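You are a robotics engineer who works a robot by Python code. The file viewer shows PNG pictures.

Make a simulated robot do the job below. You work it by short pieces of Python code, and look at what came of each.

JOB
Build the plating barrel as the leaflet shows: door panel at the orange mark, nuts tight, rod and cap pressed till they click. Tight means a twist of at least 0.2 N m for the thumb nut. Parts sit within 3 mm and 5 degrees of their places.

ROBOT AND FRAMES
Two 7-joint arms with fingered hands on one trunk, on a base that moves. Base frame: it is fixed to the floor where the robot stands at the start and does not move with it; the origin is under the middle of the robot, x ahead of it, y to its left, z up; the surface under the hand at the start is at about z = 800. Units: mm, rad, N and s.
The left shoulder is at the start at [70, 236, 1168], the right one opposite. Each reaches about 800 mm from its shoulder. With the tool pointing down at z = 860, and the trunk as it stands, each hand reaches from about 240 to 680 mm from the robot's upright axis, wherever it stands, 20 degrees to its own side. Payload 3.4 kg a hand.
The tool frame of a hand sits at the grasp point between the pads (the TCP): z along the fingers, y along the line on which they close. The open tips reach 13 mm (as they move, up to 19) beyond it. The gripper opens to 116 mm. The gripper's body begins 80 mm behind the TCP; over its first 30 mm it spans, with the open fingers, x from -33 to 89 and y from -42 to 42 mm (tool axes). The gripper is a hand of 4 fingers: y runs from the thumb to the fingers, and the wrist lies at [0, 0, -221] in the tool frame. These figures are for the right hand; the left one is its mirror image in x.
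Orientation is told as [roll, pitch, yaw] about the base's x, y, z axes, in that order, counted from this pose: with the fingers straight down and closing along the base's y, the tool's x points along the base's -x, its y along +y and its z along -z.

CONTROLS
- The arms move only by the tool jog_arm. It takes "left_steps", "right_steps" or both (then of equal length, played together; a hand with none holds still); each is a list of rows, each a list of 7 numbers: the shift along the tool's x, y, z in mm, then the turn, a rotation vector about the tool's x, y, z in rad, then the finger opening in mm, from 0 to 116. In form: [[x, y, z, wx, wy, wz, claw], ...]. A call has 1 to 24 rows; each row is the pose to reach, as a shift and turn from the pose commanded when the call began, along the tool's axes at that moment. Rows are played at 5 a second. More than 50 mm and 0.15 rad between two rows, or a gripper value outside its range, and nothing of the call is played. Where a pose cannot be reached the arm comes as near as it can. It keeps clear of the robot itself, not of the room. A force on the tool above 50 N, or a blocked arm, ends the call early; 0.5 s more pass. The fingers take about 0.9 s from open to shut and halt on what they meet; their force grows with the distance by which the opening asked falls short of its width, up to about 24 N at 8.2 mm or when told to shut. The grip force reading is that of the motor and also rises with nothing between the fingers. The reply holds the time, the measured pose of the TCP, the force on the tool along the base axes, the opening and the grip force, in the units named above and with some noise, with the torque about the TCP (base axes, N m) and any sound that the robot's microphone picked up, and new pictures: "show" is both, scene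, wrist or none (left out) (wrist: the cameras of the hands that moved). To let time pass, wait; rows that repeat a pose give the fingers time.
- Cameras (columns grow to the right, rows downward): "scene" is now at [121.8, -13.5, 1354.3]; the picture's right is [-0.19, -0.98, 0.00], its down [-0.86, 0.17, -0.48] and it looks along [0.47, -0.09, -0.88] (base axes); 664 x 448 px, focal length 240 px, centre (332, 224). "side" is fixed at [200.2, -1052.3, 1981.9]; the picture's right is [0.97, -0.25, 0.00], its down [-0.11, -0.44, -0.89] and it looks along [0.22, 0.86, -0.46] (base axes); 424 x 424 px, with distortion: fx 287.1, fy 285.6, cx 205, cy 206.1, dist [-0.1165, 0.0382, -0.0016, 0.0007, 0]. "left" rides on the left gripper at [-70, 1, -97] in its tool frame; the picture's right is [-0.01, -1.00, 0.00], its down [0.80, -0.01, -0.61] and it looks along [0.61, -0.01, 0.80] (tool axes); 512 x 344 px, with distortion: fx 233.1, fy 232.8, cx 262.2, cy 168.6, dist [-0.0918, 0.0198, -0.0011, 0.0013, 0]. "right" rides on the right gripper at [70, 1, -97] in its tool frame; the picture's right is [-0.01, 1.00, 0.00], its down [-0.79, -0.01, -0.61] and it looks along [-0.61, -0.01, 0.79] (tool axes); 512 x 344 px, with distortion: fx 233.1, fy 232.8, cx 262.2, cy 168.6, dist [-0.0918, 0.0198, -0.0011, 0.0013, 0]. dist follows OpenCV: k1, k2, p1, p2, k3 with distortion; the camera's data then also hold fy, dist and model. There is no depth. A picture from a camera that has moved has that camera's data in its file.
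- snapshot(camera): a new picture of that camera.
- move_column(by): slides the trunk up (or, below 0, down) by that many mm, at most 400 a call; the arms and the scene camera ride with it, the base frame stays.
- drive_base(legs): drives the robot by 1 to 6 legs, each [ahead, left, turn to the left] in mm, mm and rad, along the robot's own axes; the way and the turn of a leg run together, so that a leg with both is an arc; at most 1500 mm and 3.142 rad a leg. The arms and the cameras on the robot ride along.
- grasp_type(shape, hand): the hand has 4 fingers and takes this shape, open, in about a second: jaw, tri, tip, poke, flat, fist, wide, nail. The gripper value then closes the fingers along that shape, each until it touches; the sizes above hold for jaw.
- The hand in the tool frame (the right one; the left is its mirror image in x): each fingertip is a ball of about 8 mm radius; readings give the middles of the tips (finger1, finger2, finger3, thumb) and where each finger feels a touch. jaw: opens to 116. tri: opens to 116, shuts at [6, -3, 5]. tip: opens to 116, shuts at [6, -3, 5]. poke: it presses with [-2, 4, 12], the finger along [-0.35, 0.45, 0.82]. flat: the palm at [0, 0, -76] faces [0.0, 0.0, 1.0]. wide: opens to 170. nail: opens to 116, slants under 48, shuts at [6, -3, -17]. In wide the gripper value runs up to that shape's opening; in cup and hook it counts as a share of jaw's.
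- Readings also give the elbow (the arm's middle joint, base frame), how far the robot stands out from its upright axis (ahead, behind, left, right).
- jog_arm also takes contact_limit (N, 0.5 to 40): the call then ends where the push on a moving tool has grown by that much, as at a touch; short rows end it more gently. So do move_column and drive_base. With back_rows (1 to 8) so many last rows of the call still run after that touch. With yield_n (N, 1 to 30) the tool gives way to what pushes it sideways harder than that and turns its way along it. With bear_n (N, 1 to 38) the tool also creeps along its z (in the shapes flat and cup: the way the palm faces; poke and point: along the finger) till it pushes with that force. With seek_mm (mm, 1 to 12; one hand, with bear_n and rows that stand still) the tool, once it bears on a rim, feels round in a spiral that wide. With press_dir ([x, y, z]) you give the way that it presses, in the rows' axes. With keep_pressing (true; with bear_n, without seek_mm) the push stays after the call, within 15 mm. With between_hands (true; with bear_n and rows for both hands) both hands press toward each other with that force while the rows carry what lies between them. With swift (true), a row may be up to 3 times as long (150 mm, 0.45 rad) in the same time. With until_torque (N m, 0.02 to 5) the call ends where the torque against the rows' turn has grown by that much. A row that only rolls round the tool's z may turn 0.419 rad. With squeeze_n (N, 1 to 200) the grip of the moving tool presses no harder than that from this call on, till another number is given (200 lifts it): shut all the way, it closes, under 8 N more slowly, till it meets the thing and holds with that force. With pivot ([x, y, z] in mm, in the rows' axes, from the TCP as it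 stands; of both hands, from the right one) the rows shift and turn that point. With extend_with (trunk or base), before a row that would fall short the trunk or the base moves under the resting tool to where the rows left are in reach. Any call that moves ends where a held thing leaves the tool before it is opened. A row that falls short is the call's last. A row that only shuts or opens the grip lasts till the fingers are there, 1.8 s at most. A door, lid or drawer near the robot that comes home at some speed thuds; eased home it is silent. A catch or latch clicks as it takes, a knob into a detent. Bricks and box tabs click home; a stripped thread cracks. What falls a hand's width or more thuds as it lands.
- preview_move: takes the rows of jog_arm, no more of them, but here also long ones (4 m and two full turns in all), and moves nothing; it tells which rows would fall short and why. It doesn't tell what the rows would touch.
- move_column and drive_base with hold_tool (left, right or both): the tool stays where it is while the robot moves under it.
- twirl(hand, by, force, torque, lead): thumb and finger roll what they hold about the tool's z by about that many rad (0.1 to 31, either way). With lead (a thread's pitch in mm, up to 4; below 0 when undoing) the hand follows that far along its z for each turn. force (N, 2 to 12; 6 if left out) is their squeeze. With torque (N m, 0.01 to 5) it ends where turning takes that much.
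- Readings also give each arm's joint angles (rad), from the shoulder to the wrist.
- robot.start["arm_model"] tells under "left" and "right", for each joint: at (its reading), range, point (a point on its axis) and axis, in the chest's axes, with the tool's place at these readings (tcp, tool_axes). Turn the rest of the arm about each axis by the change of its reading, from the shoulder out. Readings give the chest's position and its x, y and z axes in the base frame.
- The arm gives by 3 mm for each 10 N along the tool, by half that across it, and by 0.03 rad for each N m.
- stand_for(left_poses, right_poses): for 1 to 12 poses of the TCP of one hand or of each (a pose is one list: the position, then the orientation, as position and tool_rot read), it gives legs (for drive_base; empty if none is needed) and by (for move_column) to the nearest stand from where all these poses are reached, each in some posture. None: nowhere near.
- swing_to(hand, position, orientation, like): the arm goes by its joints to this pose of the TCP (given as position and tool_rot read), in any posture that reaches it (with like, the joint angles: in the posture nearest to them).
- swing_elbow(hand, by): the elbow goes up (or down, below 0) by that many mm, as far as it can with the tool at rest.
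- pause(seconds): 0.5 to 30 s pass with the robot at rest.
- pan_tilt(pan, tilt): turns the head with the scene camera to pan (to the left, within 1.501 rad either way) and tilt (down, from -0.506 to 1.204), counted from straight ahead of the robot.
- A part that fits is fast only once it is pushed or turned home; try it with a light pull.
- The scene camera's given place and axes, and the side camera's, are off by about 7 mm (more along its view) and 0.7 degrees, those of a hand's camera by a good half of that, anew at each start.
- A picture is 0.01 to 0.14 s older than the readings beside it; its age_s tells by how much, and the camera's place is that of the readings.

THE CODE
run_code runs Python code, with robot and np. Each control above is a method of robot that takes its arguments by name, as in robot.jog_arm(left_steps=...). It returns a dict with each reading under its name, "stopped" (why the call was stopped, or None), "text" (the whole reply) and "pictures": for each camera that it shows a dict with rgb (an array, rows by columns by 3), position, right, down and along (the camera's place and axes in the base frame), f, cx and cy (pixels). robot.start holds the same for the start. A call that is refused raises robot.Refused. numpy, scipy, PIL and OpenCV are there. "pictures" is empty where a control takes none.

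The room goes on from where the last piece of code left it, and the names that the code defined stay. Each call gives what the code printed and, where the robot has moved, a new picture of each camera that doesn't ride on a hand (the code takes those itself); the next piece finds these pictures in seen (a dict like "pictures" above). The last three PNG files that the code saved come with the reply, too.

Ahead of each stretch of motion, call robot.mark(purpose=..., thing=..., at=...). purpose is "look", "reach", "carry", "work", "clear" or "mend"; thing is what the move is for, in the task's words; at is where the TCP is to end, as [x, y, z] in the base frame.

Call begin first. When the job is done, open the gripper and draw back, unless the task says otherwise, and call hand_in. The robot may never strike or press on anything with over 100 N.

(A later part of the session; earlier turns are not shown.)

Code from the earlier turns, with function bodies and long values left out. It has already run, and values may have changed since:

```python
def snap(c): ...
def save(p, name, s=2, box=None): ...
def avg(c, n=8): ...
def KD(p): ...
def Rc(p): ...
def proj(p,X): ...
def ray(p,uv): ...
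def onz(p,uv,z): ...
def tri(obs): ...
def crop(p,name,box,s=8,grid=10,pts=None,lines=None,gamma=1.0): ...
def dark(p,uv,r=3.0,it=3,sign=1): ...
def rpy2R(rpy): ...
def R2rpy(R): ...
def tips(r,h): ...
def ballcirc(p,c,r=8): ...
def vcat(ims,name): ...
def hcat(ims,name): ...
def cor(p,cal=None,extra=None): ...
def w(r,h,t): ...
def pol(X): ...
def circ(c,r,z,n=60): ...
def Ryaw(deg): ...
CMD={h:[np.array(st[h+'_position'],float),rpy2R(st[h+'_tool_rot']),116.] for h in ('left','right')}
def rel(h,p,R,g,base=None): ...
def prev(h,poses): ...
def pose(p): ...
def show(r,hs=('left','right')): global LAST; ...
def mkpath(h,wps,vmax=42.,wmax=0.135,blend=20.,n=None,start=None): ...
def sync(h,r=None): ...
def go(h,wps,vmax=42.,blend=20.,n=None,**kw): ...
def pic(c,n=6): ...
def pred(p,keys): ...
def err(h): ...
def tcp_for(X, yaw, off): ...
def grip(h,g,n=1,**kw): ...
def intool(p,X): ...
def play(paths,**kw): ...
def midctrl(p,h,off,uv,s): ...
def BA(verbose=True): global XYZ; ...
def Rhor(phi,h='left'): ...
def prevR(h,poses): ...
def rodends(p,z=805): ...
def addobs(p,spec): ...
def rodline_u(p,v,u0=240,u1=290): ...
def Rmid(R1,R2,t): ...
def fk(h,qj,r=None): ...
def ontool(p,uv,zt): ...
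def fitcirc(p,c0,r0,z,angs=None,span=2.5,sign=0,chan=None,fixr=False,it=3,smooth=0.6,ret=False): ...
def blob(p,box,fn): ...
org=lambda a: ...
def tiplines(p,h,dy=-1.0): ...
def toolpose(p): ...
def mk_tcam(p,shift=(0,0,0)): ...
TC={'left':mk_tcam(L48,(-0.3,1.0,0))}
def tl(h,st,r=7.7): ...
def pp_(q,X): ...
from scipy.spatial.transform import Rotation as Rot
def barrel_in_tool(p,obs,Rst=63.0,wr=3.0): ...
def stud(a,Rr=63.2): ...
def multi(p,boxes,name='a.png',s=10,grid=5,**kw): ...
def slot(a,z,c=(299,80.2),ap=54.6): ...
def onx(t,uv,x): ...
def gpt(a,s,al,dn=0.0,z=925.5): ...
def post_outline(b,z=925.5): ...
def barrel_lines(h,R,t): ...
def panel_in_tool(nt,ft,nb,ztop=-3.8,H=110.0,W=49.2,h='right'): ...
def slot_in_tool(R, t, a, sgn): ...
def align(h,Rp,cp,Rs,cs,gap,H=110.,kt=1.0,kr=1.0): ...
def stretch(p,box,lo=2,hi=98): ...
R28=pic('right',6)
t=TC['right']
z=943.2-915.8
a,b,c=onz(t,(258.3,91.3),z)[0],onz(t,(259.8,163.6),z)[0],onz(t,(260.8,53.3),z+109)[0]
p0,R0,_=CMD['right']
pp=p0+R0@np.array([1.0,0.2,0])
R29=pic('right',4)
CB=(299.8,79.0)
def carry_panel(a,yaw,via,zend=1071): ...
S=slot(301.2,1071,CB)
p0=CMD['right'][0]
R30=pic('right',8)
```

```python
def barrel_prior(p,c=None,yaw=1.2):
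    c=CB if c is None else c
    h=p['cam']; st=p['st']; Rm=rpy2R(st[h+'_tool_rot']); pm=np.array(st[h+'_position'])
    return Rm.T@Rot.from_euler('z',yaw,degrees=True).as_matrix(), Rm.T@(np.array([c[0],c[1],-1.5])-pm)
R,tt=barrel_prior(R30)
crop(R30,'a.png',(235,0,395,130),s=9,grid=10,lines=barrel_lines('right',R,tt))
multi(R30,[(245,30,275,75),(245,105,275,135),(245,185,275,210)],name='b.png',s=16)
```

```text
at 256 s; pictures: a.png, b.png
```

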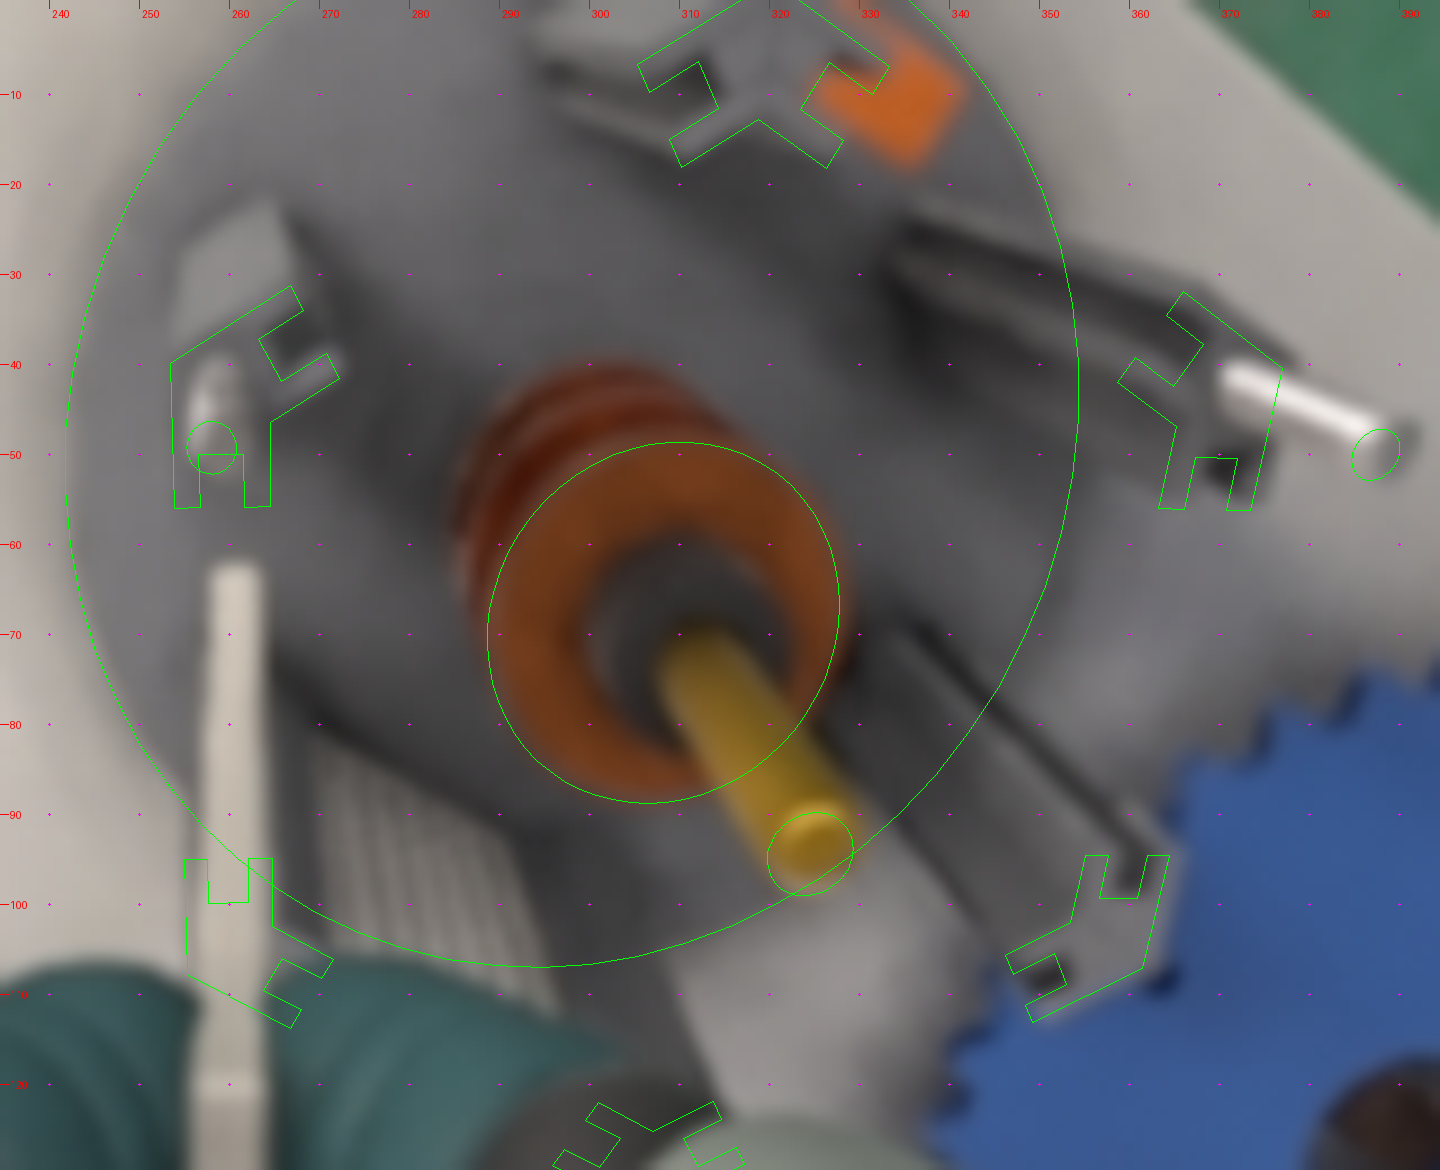

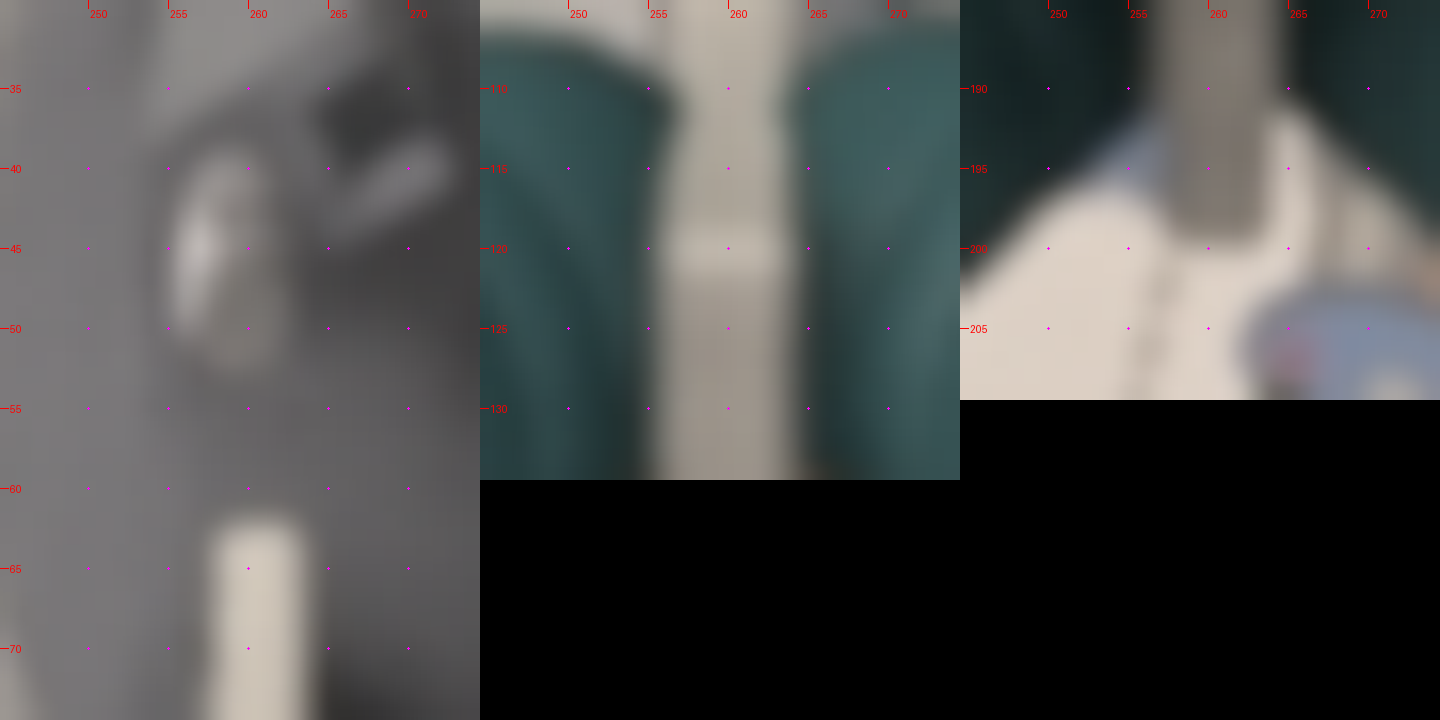

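```python
Rp,cp=panel_in_tool((259.7,121.6),(260.5,199.7),(260.6,62.0),ztop=-4.2)
obs=[(stud(270,63.8),(258.9,48.8)),(stud(150,63.8),(388.4,48.8)),((0,0,981),(325.7,92.7)),((0,0,900.3),(309.2,68.4)),(gpt(240,1,25.35),(265.0,38.3)),(gpt(120,-1,25.35),(359.9,98.6)),(gpt(120,1,25.35),(370.8,49.3))]
R,tt=barrel_in_tool(R30,obs); Rs,cs=slot_in_tool(R,tt,300,1)
p1,R1=align('right',Rp,cp,Rs,cs,5.0)
p0,R0,_=CMD['right']; print(p0,p1,np.degrees(R2rpy(R1)))
if np.linalg.norm((p1-p0)[:2])<5:
    r=play({'right':[(np.r_[p1[:2],z],R1,0) for z in(p0[2]-3,p0[2]-12,p0[2]-24,p1[2]+3,p1[2])]})
    R31=pic('right',8)
    R,tt=barrel_prior(R31)
    crop(R31,'a.png',(235,0,425,150),s=7,grid=10,lines=barrel_lines('right',R,tt))
    crop(stretch(R31,(245,40,280,80),1,97),'b.png',(245,40,280,80),s=22,grid=5)
```

```text
panel res [-0.  -0.3  0.   0.7 -0.  -0.1  1.3 -0.1  0.5  0.2] top [-0.98 -0.58 -2.94] rot [-0.34  0.61  0.41] foot [  0.19   0.08 107.05]
res [-0.2 -1.2  0.5 -0.4 -0.1  1.3 -0.3  0.5  0.5  0.7 -0.2 -0.4 -0.1 -0.3  0.1  0.   0.5  0.8] x [ 1.13 -0.95  1.26] [0.05 0.   1.38]
slot mouth [  2.43  -0.3  148.3 ] rot [-0.04  0.15 -0.27]
lateral [ 2.13 -0.41 -0.01] down 36.3
[ 328.08   32.3  1071.  ] [ 325.35   30.85 1034.75] [-0.3  -0.46 31.88]
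t 257.4 stopped: None
  right pos [325.2, 32.1, 1036.0] rpy [-0.4 -0.4 31.8] F [0.2, -1.3, 0.2] T [0.02, 0.01, 0.01] w 0.4 gf 16.1 
    tips [[19.4, 6.9, 4.0], [-18.5, 6.9, 3.9], [-19.3, -7.3, 3.9], [19.1, -7.1, 3.4]] 
    q [1.545, 0.236, -1.663, 1.969, -1.642, 1.494, 2.754] elb [343.6, -272.3, 1283.6]
  + right_touch : [[19.2, 2.1, 4.0], [-19.2, 2.4, 4.5], [-18.8, -1.8, 3.4], [19.9, -1.5, 3.8]]
  + right joints allow a turn about the tool's z of : [0.175, -5.76]
at 257 s; pictures: scene, side, a.png, b.png
```

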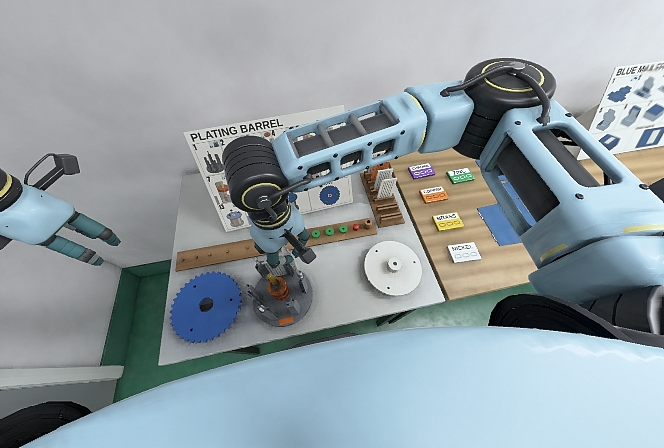

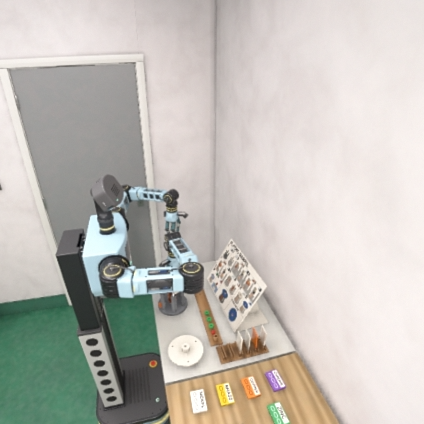

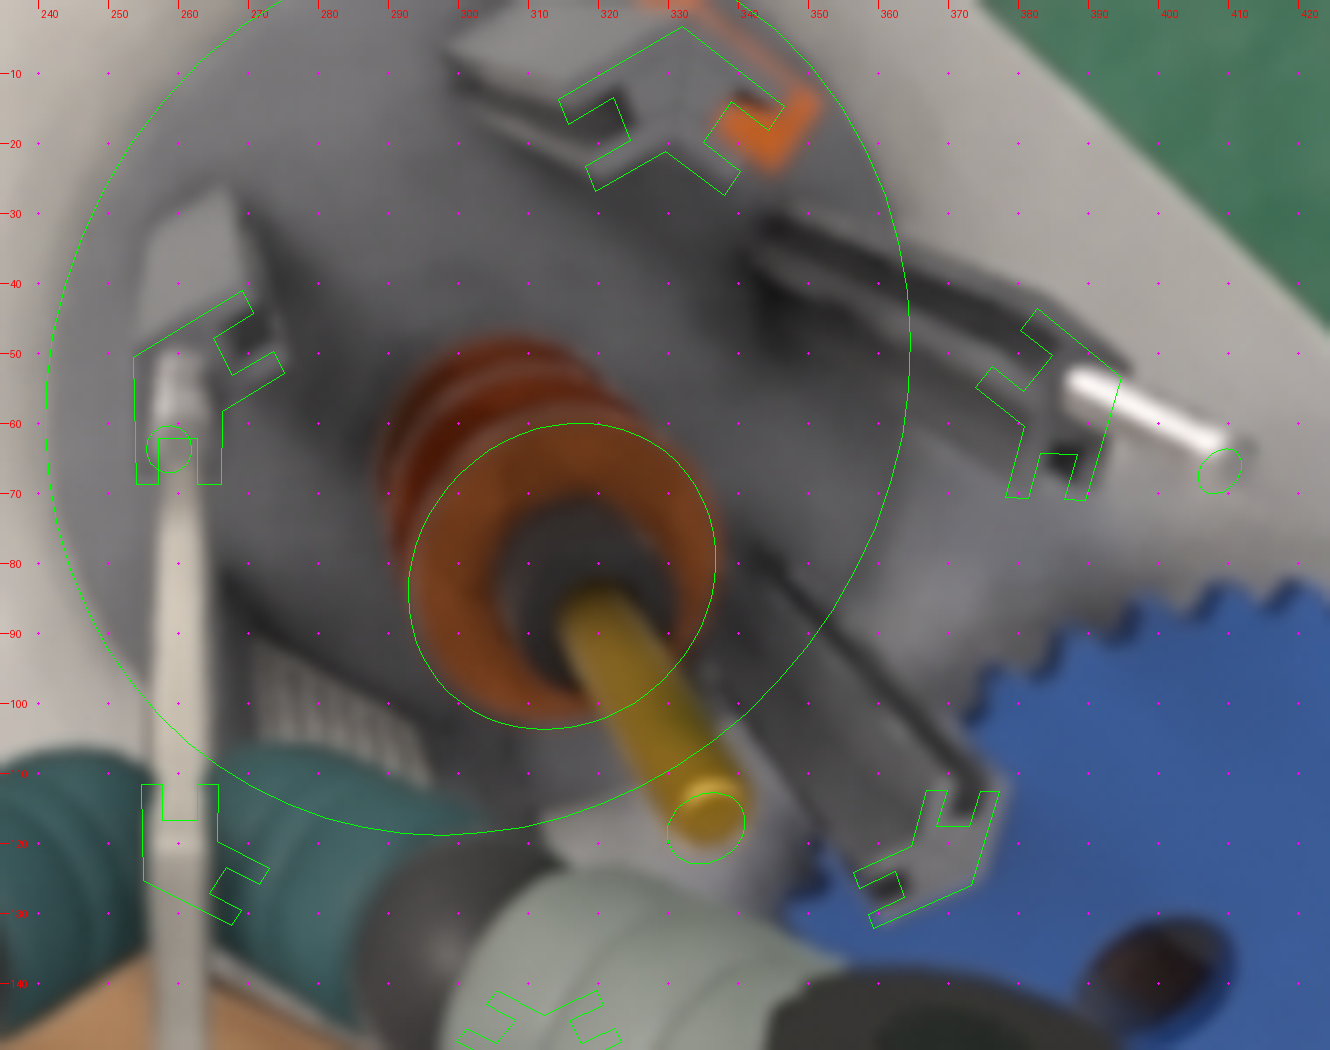

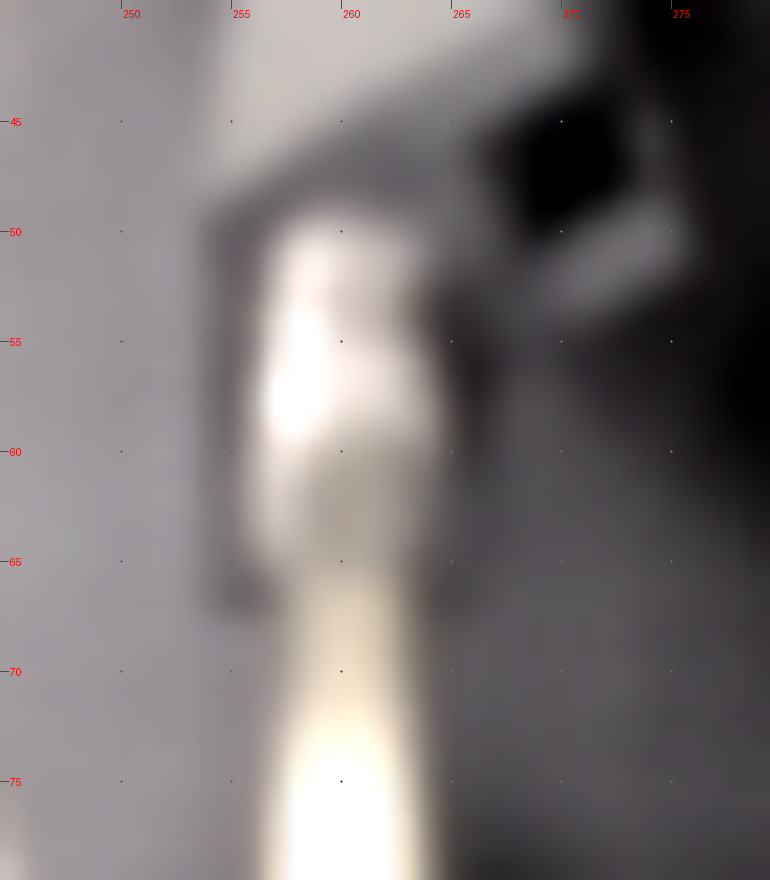

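```python
obs=[(stud(270,63.8),(260.0,62.2)),(stud(150,63.8),(410.0,65.3)),((0,0,981),(336.5,115.8)),((0,0,900.3),(315.6,81.5)),(gpt(240,1,25.35),(267.3,48.6)),(gpt(300,-1,19.9),(260.2,67.5)),(gpt(120,-1,25.35),(371.5,116.5)),(gpt(120,1,25.35),(386.8,62.8))]
R,tt=barrel_in_tool(R31,obs); Rs,cs=slot_in_tool(R,tt,300,1)
p1,R1=align('right',Rp,cp,Rs,cs,0,kr=0)
p0,R0,_=CMD['right']; print(p0,p1)
if np.linalg.norm((p1-p0)[:2])<2.5:
    pp=np.r_[p1[:2],p0[2]]
    r=play({'right':[(pp+[0,0,-dz],R0,0) for dz in(1,2.5,4.5,6.5,8.5,11,15)]},contact_limit=2.5)
    R32=pic('right',6)
    crop(R32,'a.png',(235,30,305,130),s=10,grid=10)
```

```text
res [-0.8 -0.6  0.2 -0.3  0.3  0.9 -0.2  0.3 -0.3  0.6  1.  -0.7  0.1 -0.2 -0.1  0.2 -0.2 -0.1  0.4  1.1] x [ 1.34 -0.99  1.62] [-0.09 -0.05  1.19]
slot mouth [ -0.53   0.07 112.03] rot [-0.3   0.41  0.61]
lateral [-0.76 -0.04  0.01] down 5.0
[ 325.35   30.85 1034.75] [ 326.02   31.22 1029.77]
t 259.2 stopped: None
  right pos [326.8, 32.3, 1020.5] rpy [-0.4  -0.34 31.68] F [0.3, 0.1, 0.0] T [0.0, -0.01, -0.03] w 0.5 gf 15.8 
    tips [[19.4, 6.9, 4.0], [-18.5, 6.9, 3.9], [-19.3, -7.3, 3.9], [19.1, -7.1, 3.4]] 
    q [1.52, 0.234, -1.691, 1.957, -1.677, 1.47, 2.749] elb [342.1, -273.5, 1277.4]
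  + right_touch : [[19.0, 2.5, 4.2], [-19.0, 2.1, 3.8], [-19.1, -2.0, 3.9], [18.8, -1.5, 4.1]]
  + right joints allow a turn about the tool's z of : [0.175, -5.76]
at 259 s; pictures: scene, side, a.png
```

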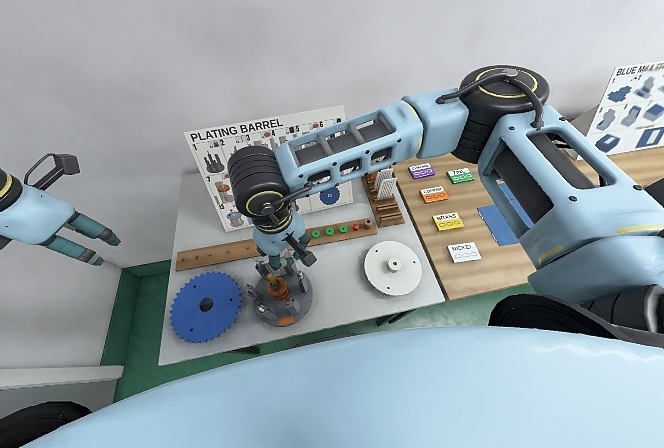

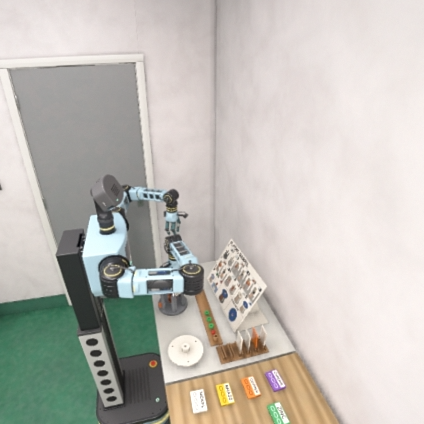

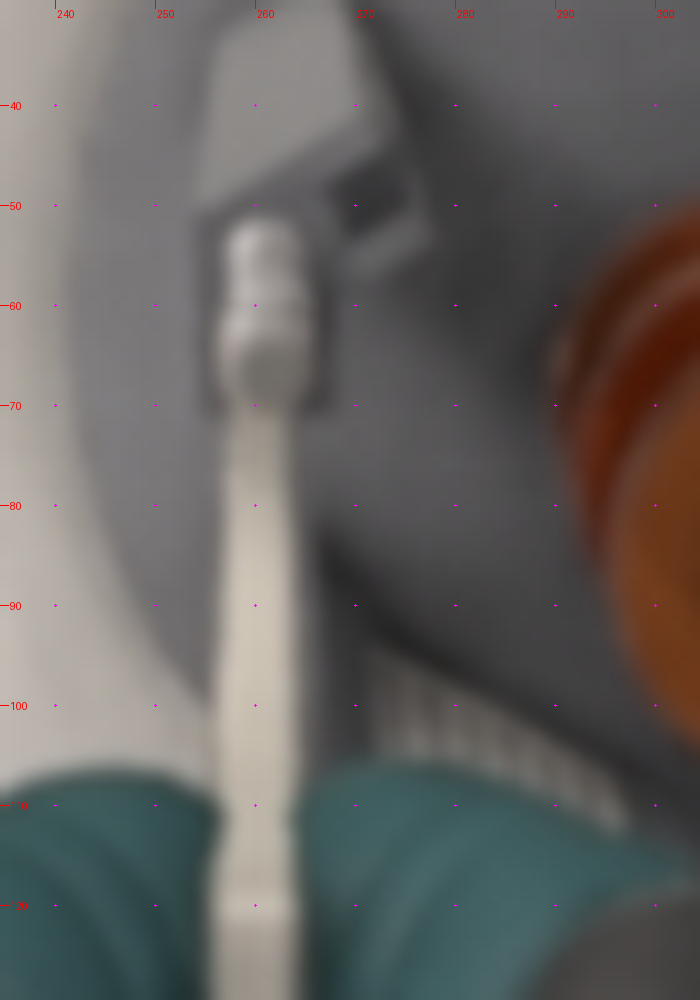

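```python
def finish_panel(name,zlow=941.5):
    p0,R0,_=CMD['right']
    zs=list(np.arange(p0[2]-9,zlow+4,-9.5))+[zlow]
    r=play({'right':[(np.r_[p0[:2],z],R0,0) for z in zs]},contact_limit=4)
    if r['stopped'] is not None: return r,None
    p0,R0,_=CMD['right']
    robot.mark(purpose='clear',thing=name,at=[round(p0[0]),round(p0[1]),1000])
    r=play({'right':[(p0,R0,13),(p0,R0,13),(p0+[0,0,8],R0,13),(p0+[0,0,30],R0,14),(p0+[0,0,58],R0,16)]})
    return r,pic('right',6)
r,R33=finish_panel('second white panel')
if R33 is not None:
    crop(R33,'b.png',(215,20,395,190),s=5,grid=10)
    robot.mark(purpose='reach',thing='third white panel',at=[548,-285,912])
    r=go('right',[((350,-10,1012),40,16),((540,-272,995),90,16),((548.0,-285.8,943),90,16)],vmax=44,blend=35)
    R34=pic('right',6)
    crop(R34,'a.png',(150,20,330,200),s=6,grid=10,gamma=1.3)
```

```text
t 262.7 stopped: None
  right pos [326.5, 31.9, 941.3] rpy [-0.34 -0.34 31.8 ] F [-1.0, 0.1, -0.5] T [-0.02, 0.0, 0.01] w 0.5 gf 16.0 
    tips [[19.4, 6.9, 4.0], [-18.5, 6.9, 3.9], [-19.3, -7.3, 3.9], [19.1, -7.1, 3.4]] 
    q [1.395, 0.202, -1.827, 1.871, -1.838, 1.351, 2.738] elb [335.8, -263.3, 1238.9]
  + right_touch : [[18.5, 1.8, 4.2], [-18.8, 2.1, 4.7], [-19.3, -1.8, 3.5], [19.4, -1.9, 3.3]]
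  + right joints allow a turn about the tool's z of : [0.698, -5.76]
t 264.9 stopped: None
  right pos [326.5, 32.4, 1000.1] rpy [-0.34 -0.46 31.8 ] F [-0.2, 0.3, -0.5] T [0.0, 0.02, 0.0] w 16.3 gf 0.1 
    tips [[19.1, 16.0, 4.4], [-18.5, 15.8, 5.2], [-18.6, -15.8, 4.9], [19.1, -16.7, 4.5]] 
    q [1.501, 0.225, -1.735, 1.943, -1.712, 1.431, 2.751] elb [341.3, -265.6, 1271.6]
  + right joints allow a turn about the tool's z of : [0.175, -5.76]
t 267.8 stopped: None
  right pos [548.4, -285.6, 944.8] rpy [ 0.17  0.06 89.95] F [-0.3, -1.0, -0.2] T [-0.01, -0.04, 0.01] w 16.3 gf 0.1 
    tips [[19.1, 16.0, 4.4], [-18.5, 15.8, 5.2], [-18.6, -15.8, 4.9], [19.1, -16.7, 4.5]] 
    q [1.445, 0.782, -1.77, 1.304, -1.583, 1.272, 0.534] elb [281.6, -411.2, 1258.4]
  + right joints allow a turn about the tool's z of : [2.443, -3.491]
  cmd [ 548.  -285.8  943. ] [ 0.  0. 90.] err [0.4 0.2 1.8] [-0.06  0.17 -0.05]
at 268 s; pictures: scene, side, b.png, a.png
```

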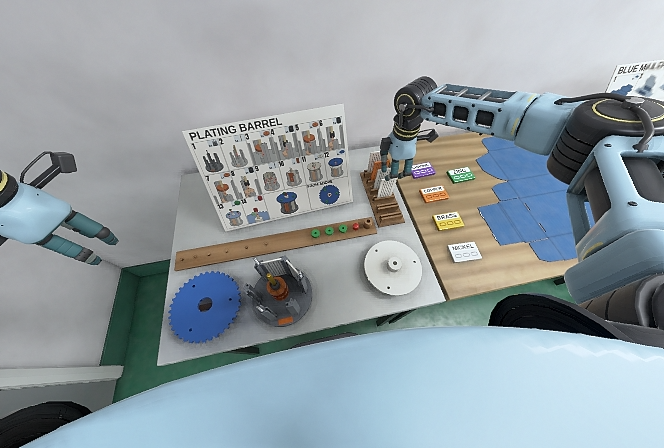

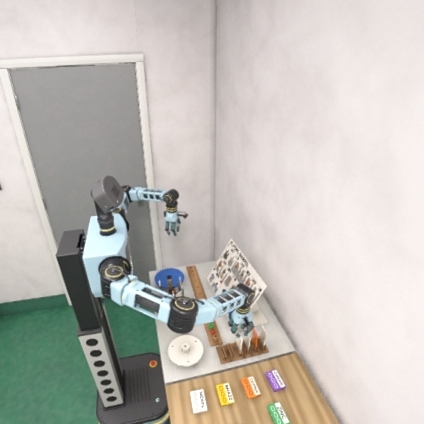

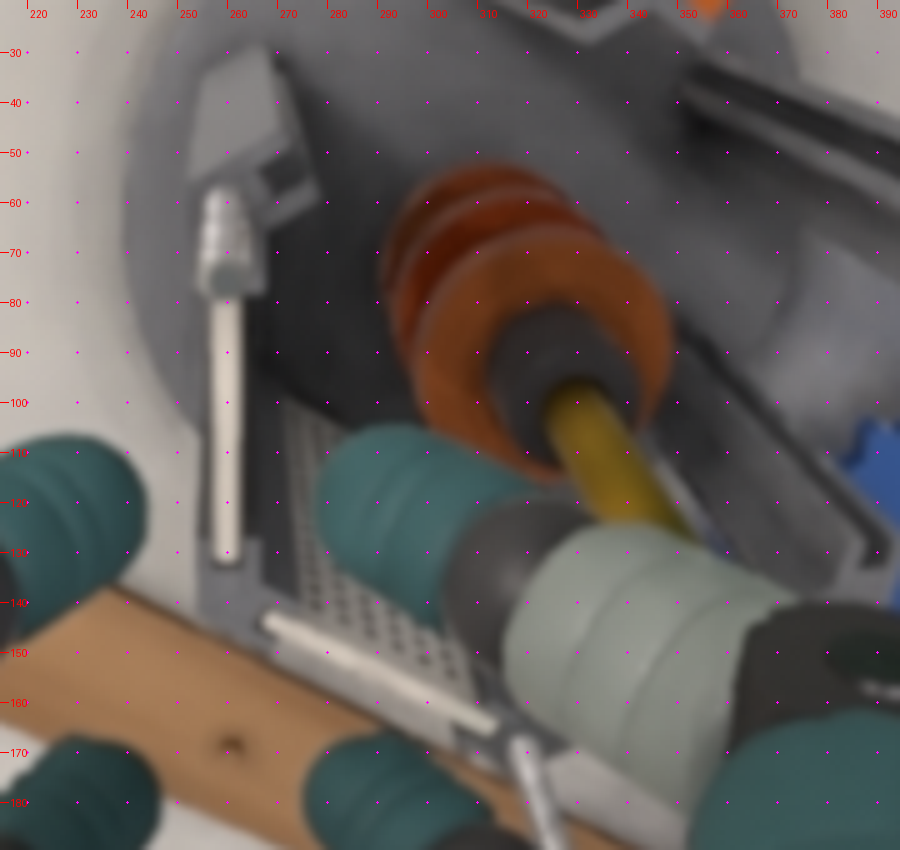

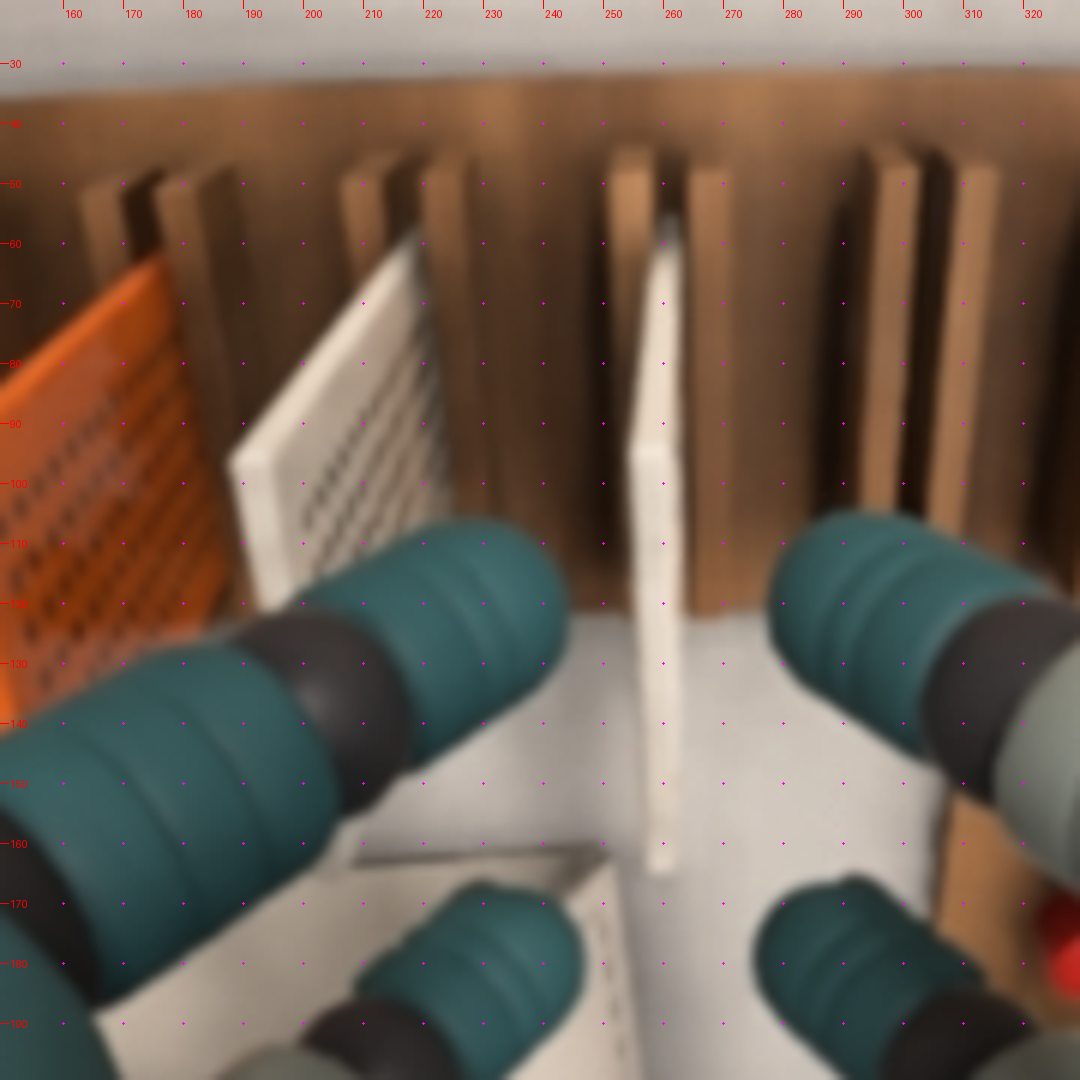

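```python
t=TC['right']; z=944.3-915.8
a,b,c=onz(t,(258.6,93.8),z)[0],onz(t,(259.9,165),z)[0],onz(t,(260.8,55),z+109)[0]; print(a.round(2),b.round(2),c.round(2))
p0,R0,_=CMD['right']
pp=p0+R0@np.array([0.2,-0.2,0])
r=play({'right':[(np.r_[pp[:2],z],R0,g) for z,g in((935,14),(925,12),(916,12),(911.5,12))]+[(np.r_[pp[:2],911.5],R0,0)]*2},squeeze_n=16)
ZT=r['right_position'][2]-915.8
tc=r.get('right_touch')
if tc and all(x is not None for x in tc):
    S=slot(61.2,1071,CB)
    robot.mark(purpose='carry',thing='third white panel',at=[round(S[0]),round(S[1]),942])
    p0=CMD['right'][0]
    r=carry_panel(60,151.2,[((p0[0]-2,p0[1]+1,990),90,0),((450,-110,1080),115,0),((S[0]+14,S[1]-20,1084),148,0)])
    R35=pic('right',8)
    R,tt=barrel_prior(R35)
    crop(R35,'a.png',(125,0,285,130),s=9,grid=10,lines=barrel_lines('right',R,tt))
    multi(R35,[(245,30,275,75),(245,105,275,135),(245,185,275,210)],name='b.png',s=16)
```

```text
[25.04 -1.01 28.5 ] [-23.68  -1.06  28.5 ] [ 24.38   0.5  137.5 ]
t 270.2 stopped: None
  right pos [548.4, -286.7, 912.8] rpy [ 0.17  0.06 90.07] F [0.0, 0.4, -0.2] T [0.0, 0.0, -0.01] w 0.0 gf 15.9 
    tips [[18.9, 7.9, 4.4], [-19.0, 7.5, 4.0], [-20.1, -5.7, 4.1], [18.6, -6.1, 5.0]] 
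    q [1.384, 0.744, -1.778, 1.237, -1.597, 1.211, 0.515] elb [287.4, -401.5, 1246.2]
  + left_mean force : [0.01, -0.17, -0.24]
  + right_mean force : [0.1, 0.36, 0.47]
  + right_touch : [[19.0, 3.2, 4.4], [-19.4, 3.1, 3.5], [-19.4, -0.4, 4.5], [19.2, -1.4, 3.6]]
  + right joints allow a turn about the tool's z of : [2.443, -3.491]
t 274.8 stopped: None
  right pos [325.8, 127.5, 1072.6] rpy [  0.17  -0.17 151.09] F [-0.8, -0.1, 0.0] T [-0.04, -0.02, 0.02] w 0.0 gf 16.2 
    tips [[18.9, 7.9, 4.4], [-19.0, 7.5, 4.0], [-20.1, -5.7, 4.1], [18.6, -6.1, 5.0]] 
    q [1.651, -0.101, -1.62, 1.616, -1.492, 1.508, 0.646] elb [337.9, -178.5, 1311.7]
  + right_touch : [[18.7, 3.3, 4.4], [-17.7, 2.7, 4.6], [-19.1, -2.1, 3.8], [19.0, -0.9, 3.9]]
  + right joints allow a turn about the tool's z of : [2.443, -3.491]
at 275 s; pictures: scene, side, a.png, b.png
```

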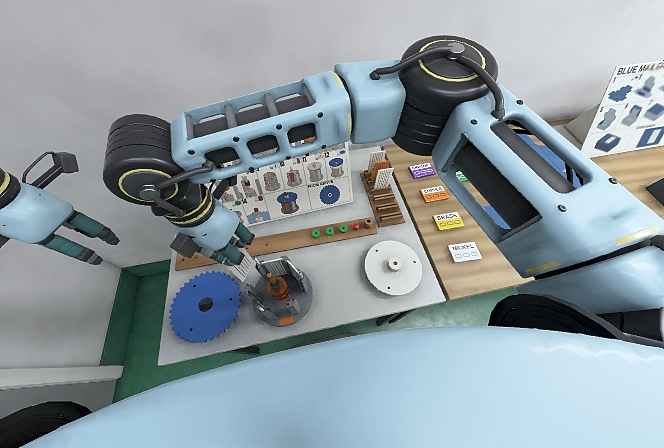

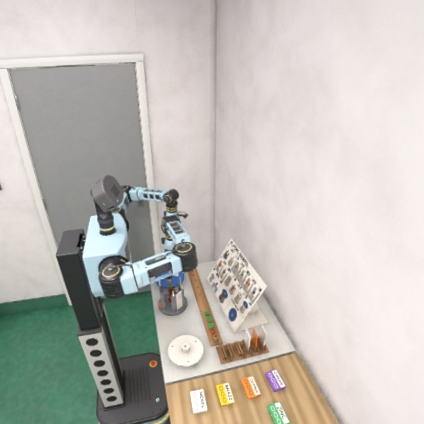

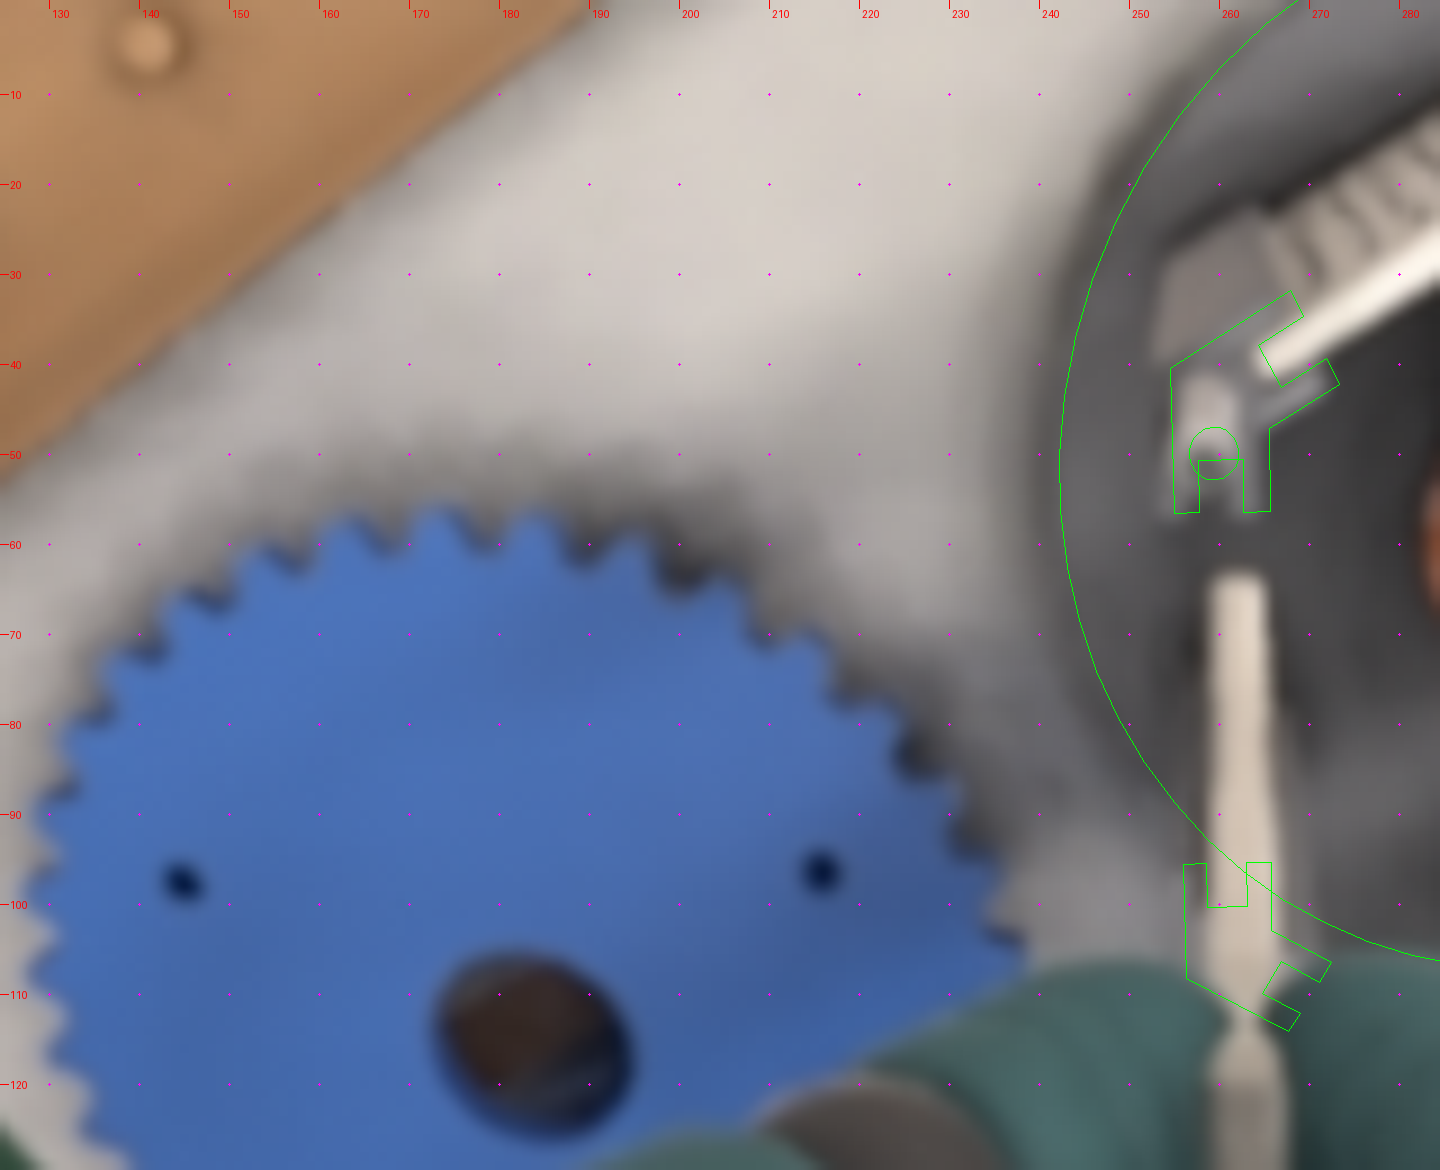

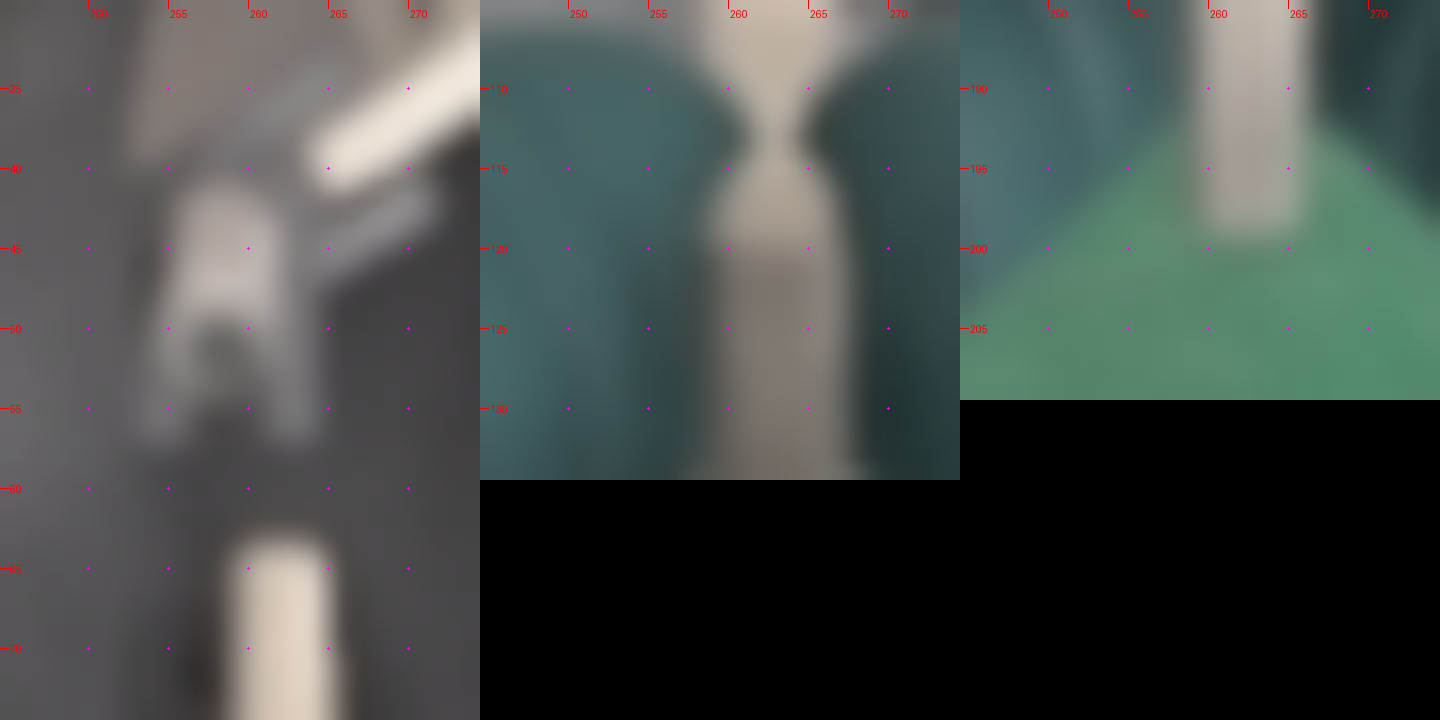

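```python
R,tt=barrel_prior(R35)
crop(R35,'a.png',(240,0,400,130),s=9,grid=10,lines=barrel_lines('right',R,tt))
for nm,X in[('rod',(0,0,981)),('disc',(0,0,900.3)),('stA',stud(30,63.8)),('stB',stud(150,63.8)),('stC',stud(270,63.8))]: print(nm,proj(TC['right'],R@np.array(X,float)+tt).round(1))
```

```text
rod [[325.8  95. ]]
disc [[309.   69.9]]
stA [[259.4  49.9]]
stB [[312.5 145.9]]
stC [[388.3  50.6]]
at 275 s; pictures: a.png
```

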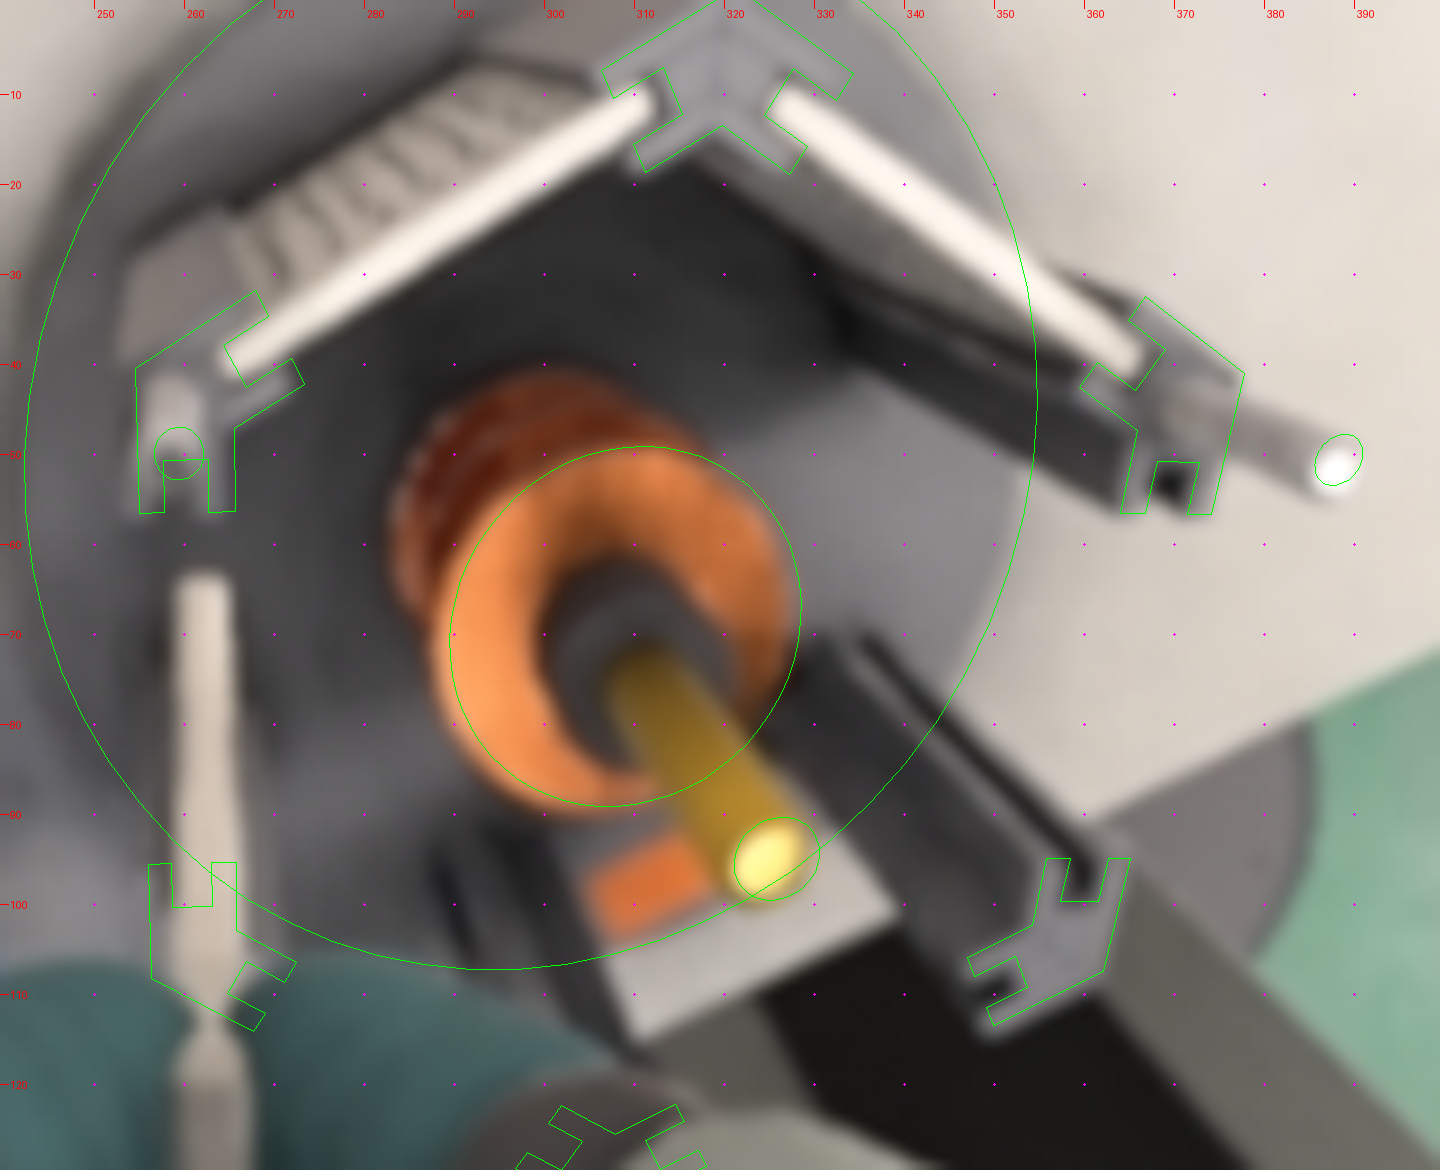

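```python
Rp,cp=panel_in_tool((263.2,120.0),(262.7,199.4),(262.1,63.3),ztop=-3.2)
obs=[(stud(30,63.8),(258.2,51.5)),(stud(270,63.8),(387.9,51.3)),((0,0,981),(324.7,95.3)),((0,0,900.3),(307.5,70.6)),(gpt(60,-1,19.9),(258.8,57.5)),(gpt(240,-1,25.35),(359.0,99.8)),(gpt(240,1,25.35),(369.8,51.3))]
R,tt=barrel_in_tool(R35,obs); Rs,cs=slot_in_tool(R,tt,60,1)
p1,R1=align('right',Rp,cp,Rs,cs,5.0)
p0,R0,_=CMD['right']; print(p0,p1,np.degrees(R2rpy(R1)))
if np.linalg.norm((p1-p0)[:2])<5:
    r=play({'right':[(np.r_[p1[:2],z],R1,0) for z in(p0[2]-3,p0[2]-12,p0[2]-24,p1[2]+3,p1[2])]})
    R36=pic('right',8)
    R,tt=barrel_prior(R36)
    crop(R36,'a.png',(235,0,425,150),s=7,grid=10,lines=barrel_lines('right',R,tt))
    crop(stretch(R36,(245,40,280,80),1,97),'b.png',(245,40,280,80),s=22,grid=5)
    for nm,X in[('rod',(0,0,981)),('disc',(0,0,900.3)),('stA',stud(30,63.8)),('stC',stud(270,63.8))]: print(nm,proj(TC['right'],R@np.array(X,float)+tt).round(1))
```

```text
panel res [-0.1 -0.1  0.1  0.3 -0.  -0.1  0.6 -0.  -0.2  0.4] top [-0.6   0.83 -2.62] rot [-0.18 -0.22  0.74] foot [ -1.03   1.17 107.38]
res [-0.5 -0.8 -0.8 -0.7  0.5  1.3  1.2 -0.   0.4 -0.1 -0.2  0.6 -0.4 -0.3  0.3 -0.2  0.5  0.1] x [ 1.05 -0.12  0.17] [ 0.13 -0.09  1.48]
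slot mouth [  0.39  -1.16 147.12] rot [ 0.32  0.19 -0.39]
lateral [ 1.29 -2.1  -0.02] down 34.8
[ 326.1   126.85 1071.  ] [ 327.3   127.75 1036.27] [ -0.5    0.42 152.34]
t 276.2 stopped: None
  right pos [326.9, 129.1, 1038.4] rpy [ -0.57   0.   152.18] F [-0.8, -0.2, -0.4] T [0.01, 0.04, 0.04] w 0.0 gf 16.2 
    tips [[18.9, 7.9, 4.4], [-19.0, 7.5, 4.0], [-20.1, -5.7, 4.1], [18.6, -6.1, 5.0]] 
    q [1.602, -0.112, -1.686, 1.607, -1.553, 1.443, 0.63] elb [338.2, -176.8, 1296.9]
  + right_touch : [[19.4, 2.7, 3.7], [-18.0, 1.9, 3.6], [-19.3, -1.4, 4.0], [18.2, -1.0, 4.7]]
  + right joints allow a turn about the tool's z of : [2.443, -3.491]
rod [[340.4 113.9]]
disc [[318.6  80.7]]
stA [[264.5  59.4]]
stC [[413.3  64. ]]
at 276 s; pictures: scene, side, a.png, b.png
```

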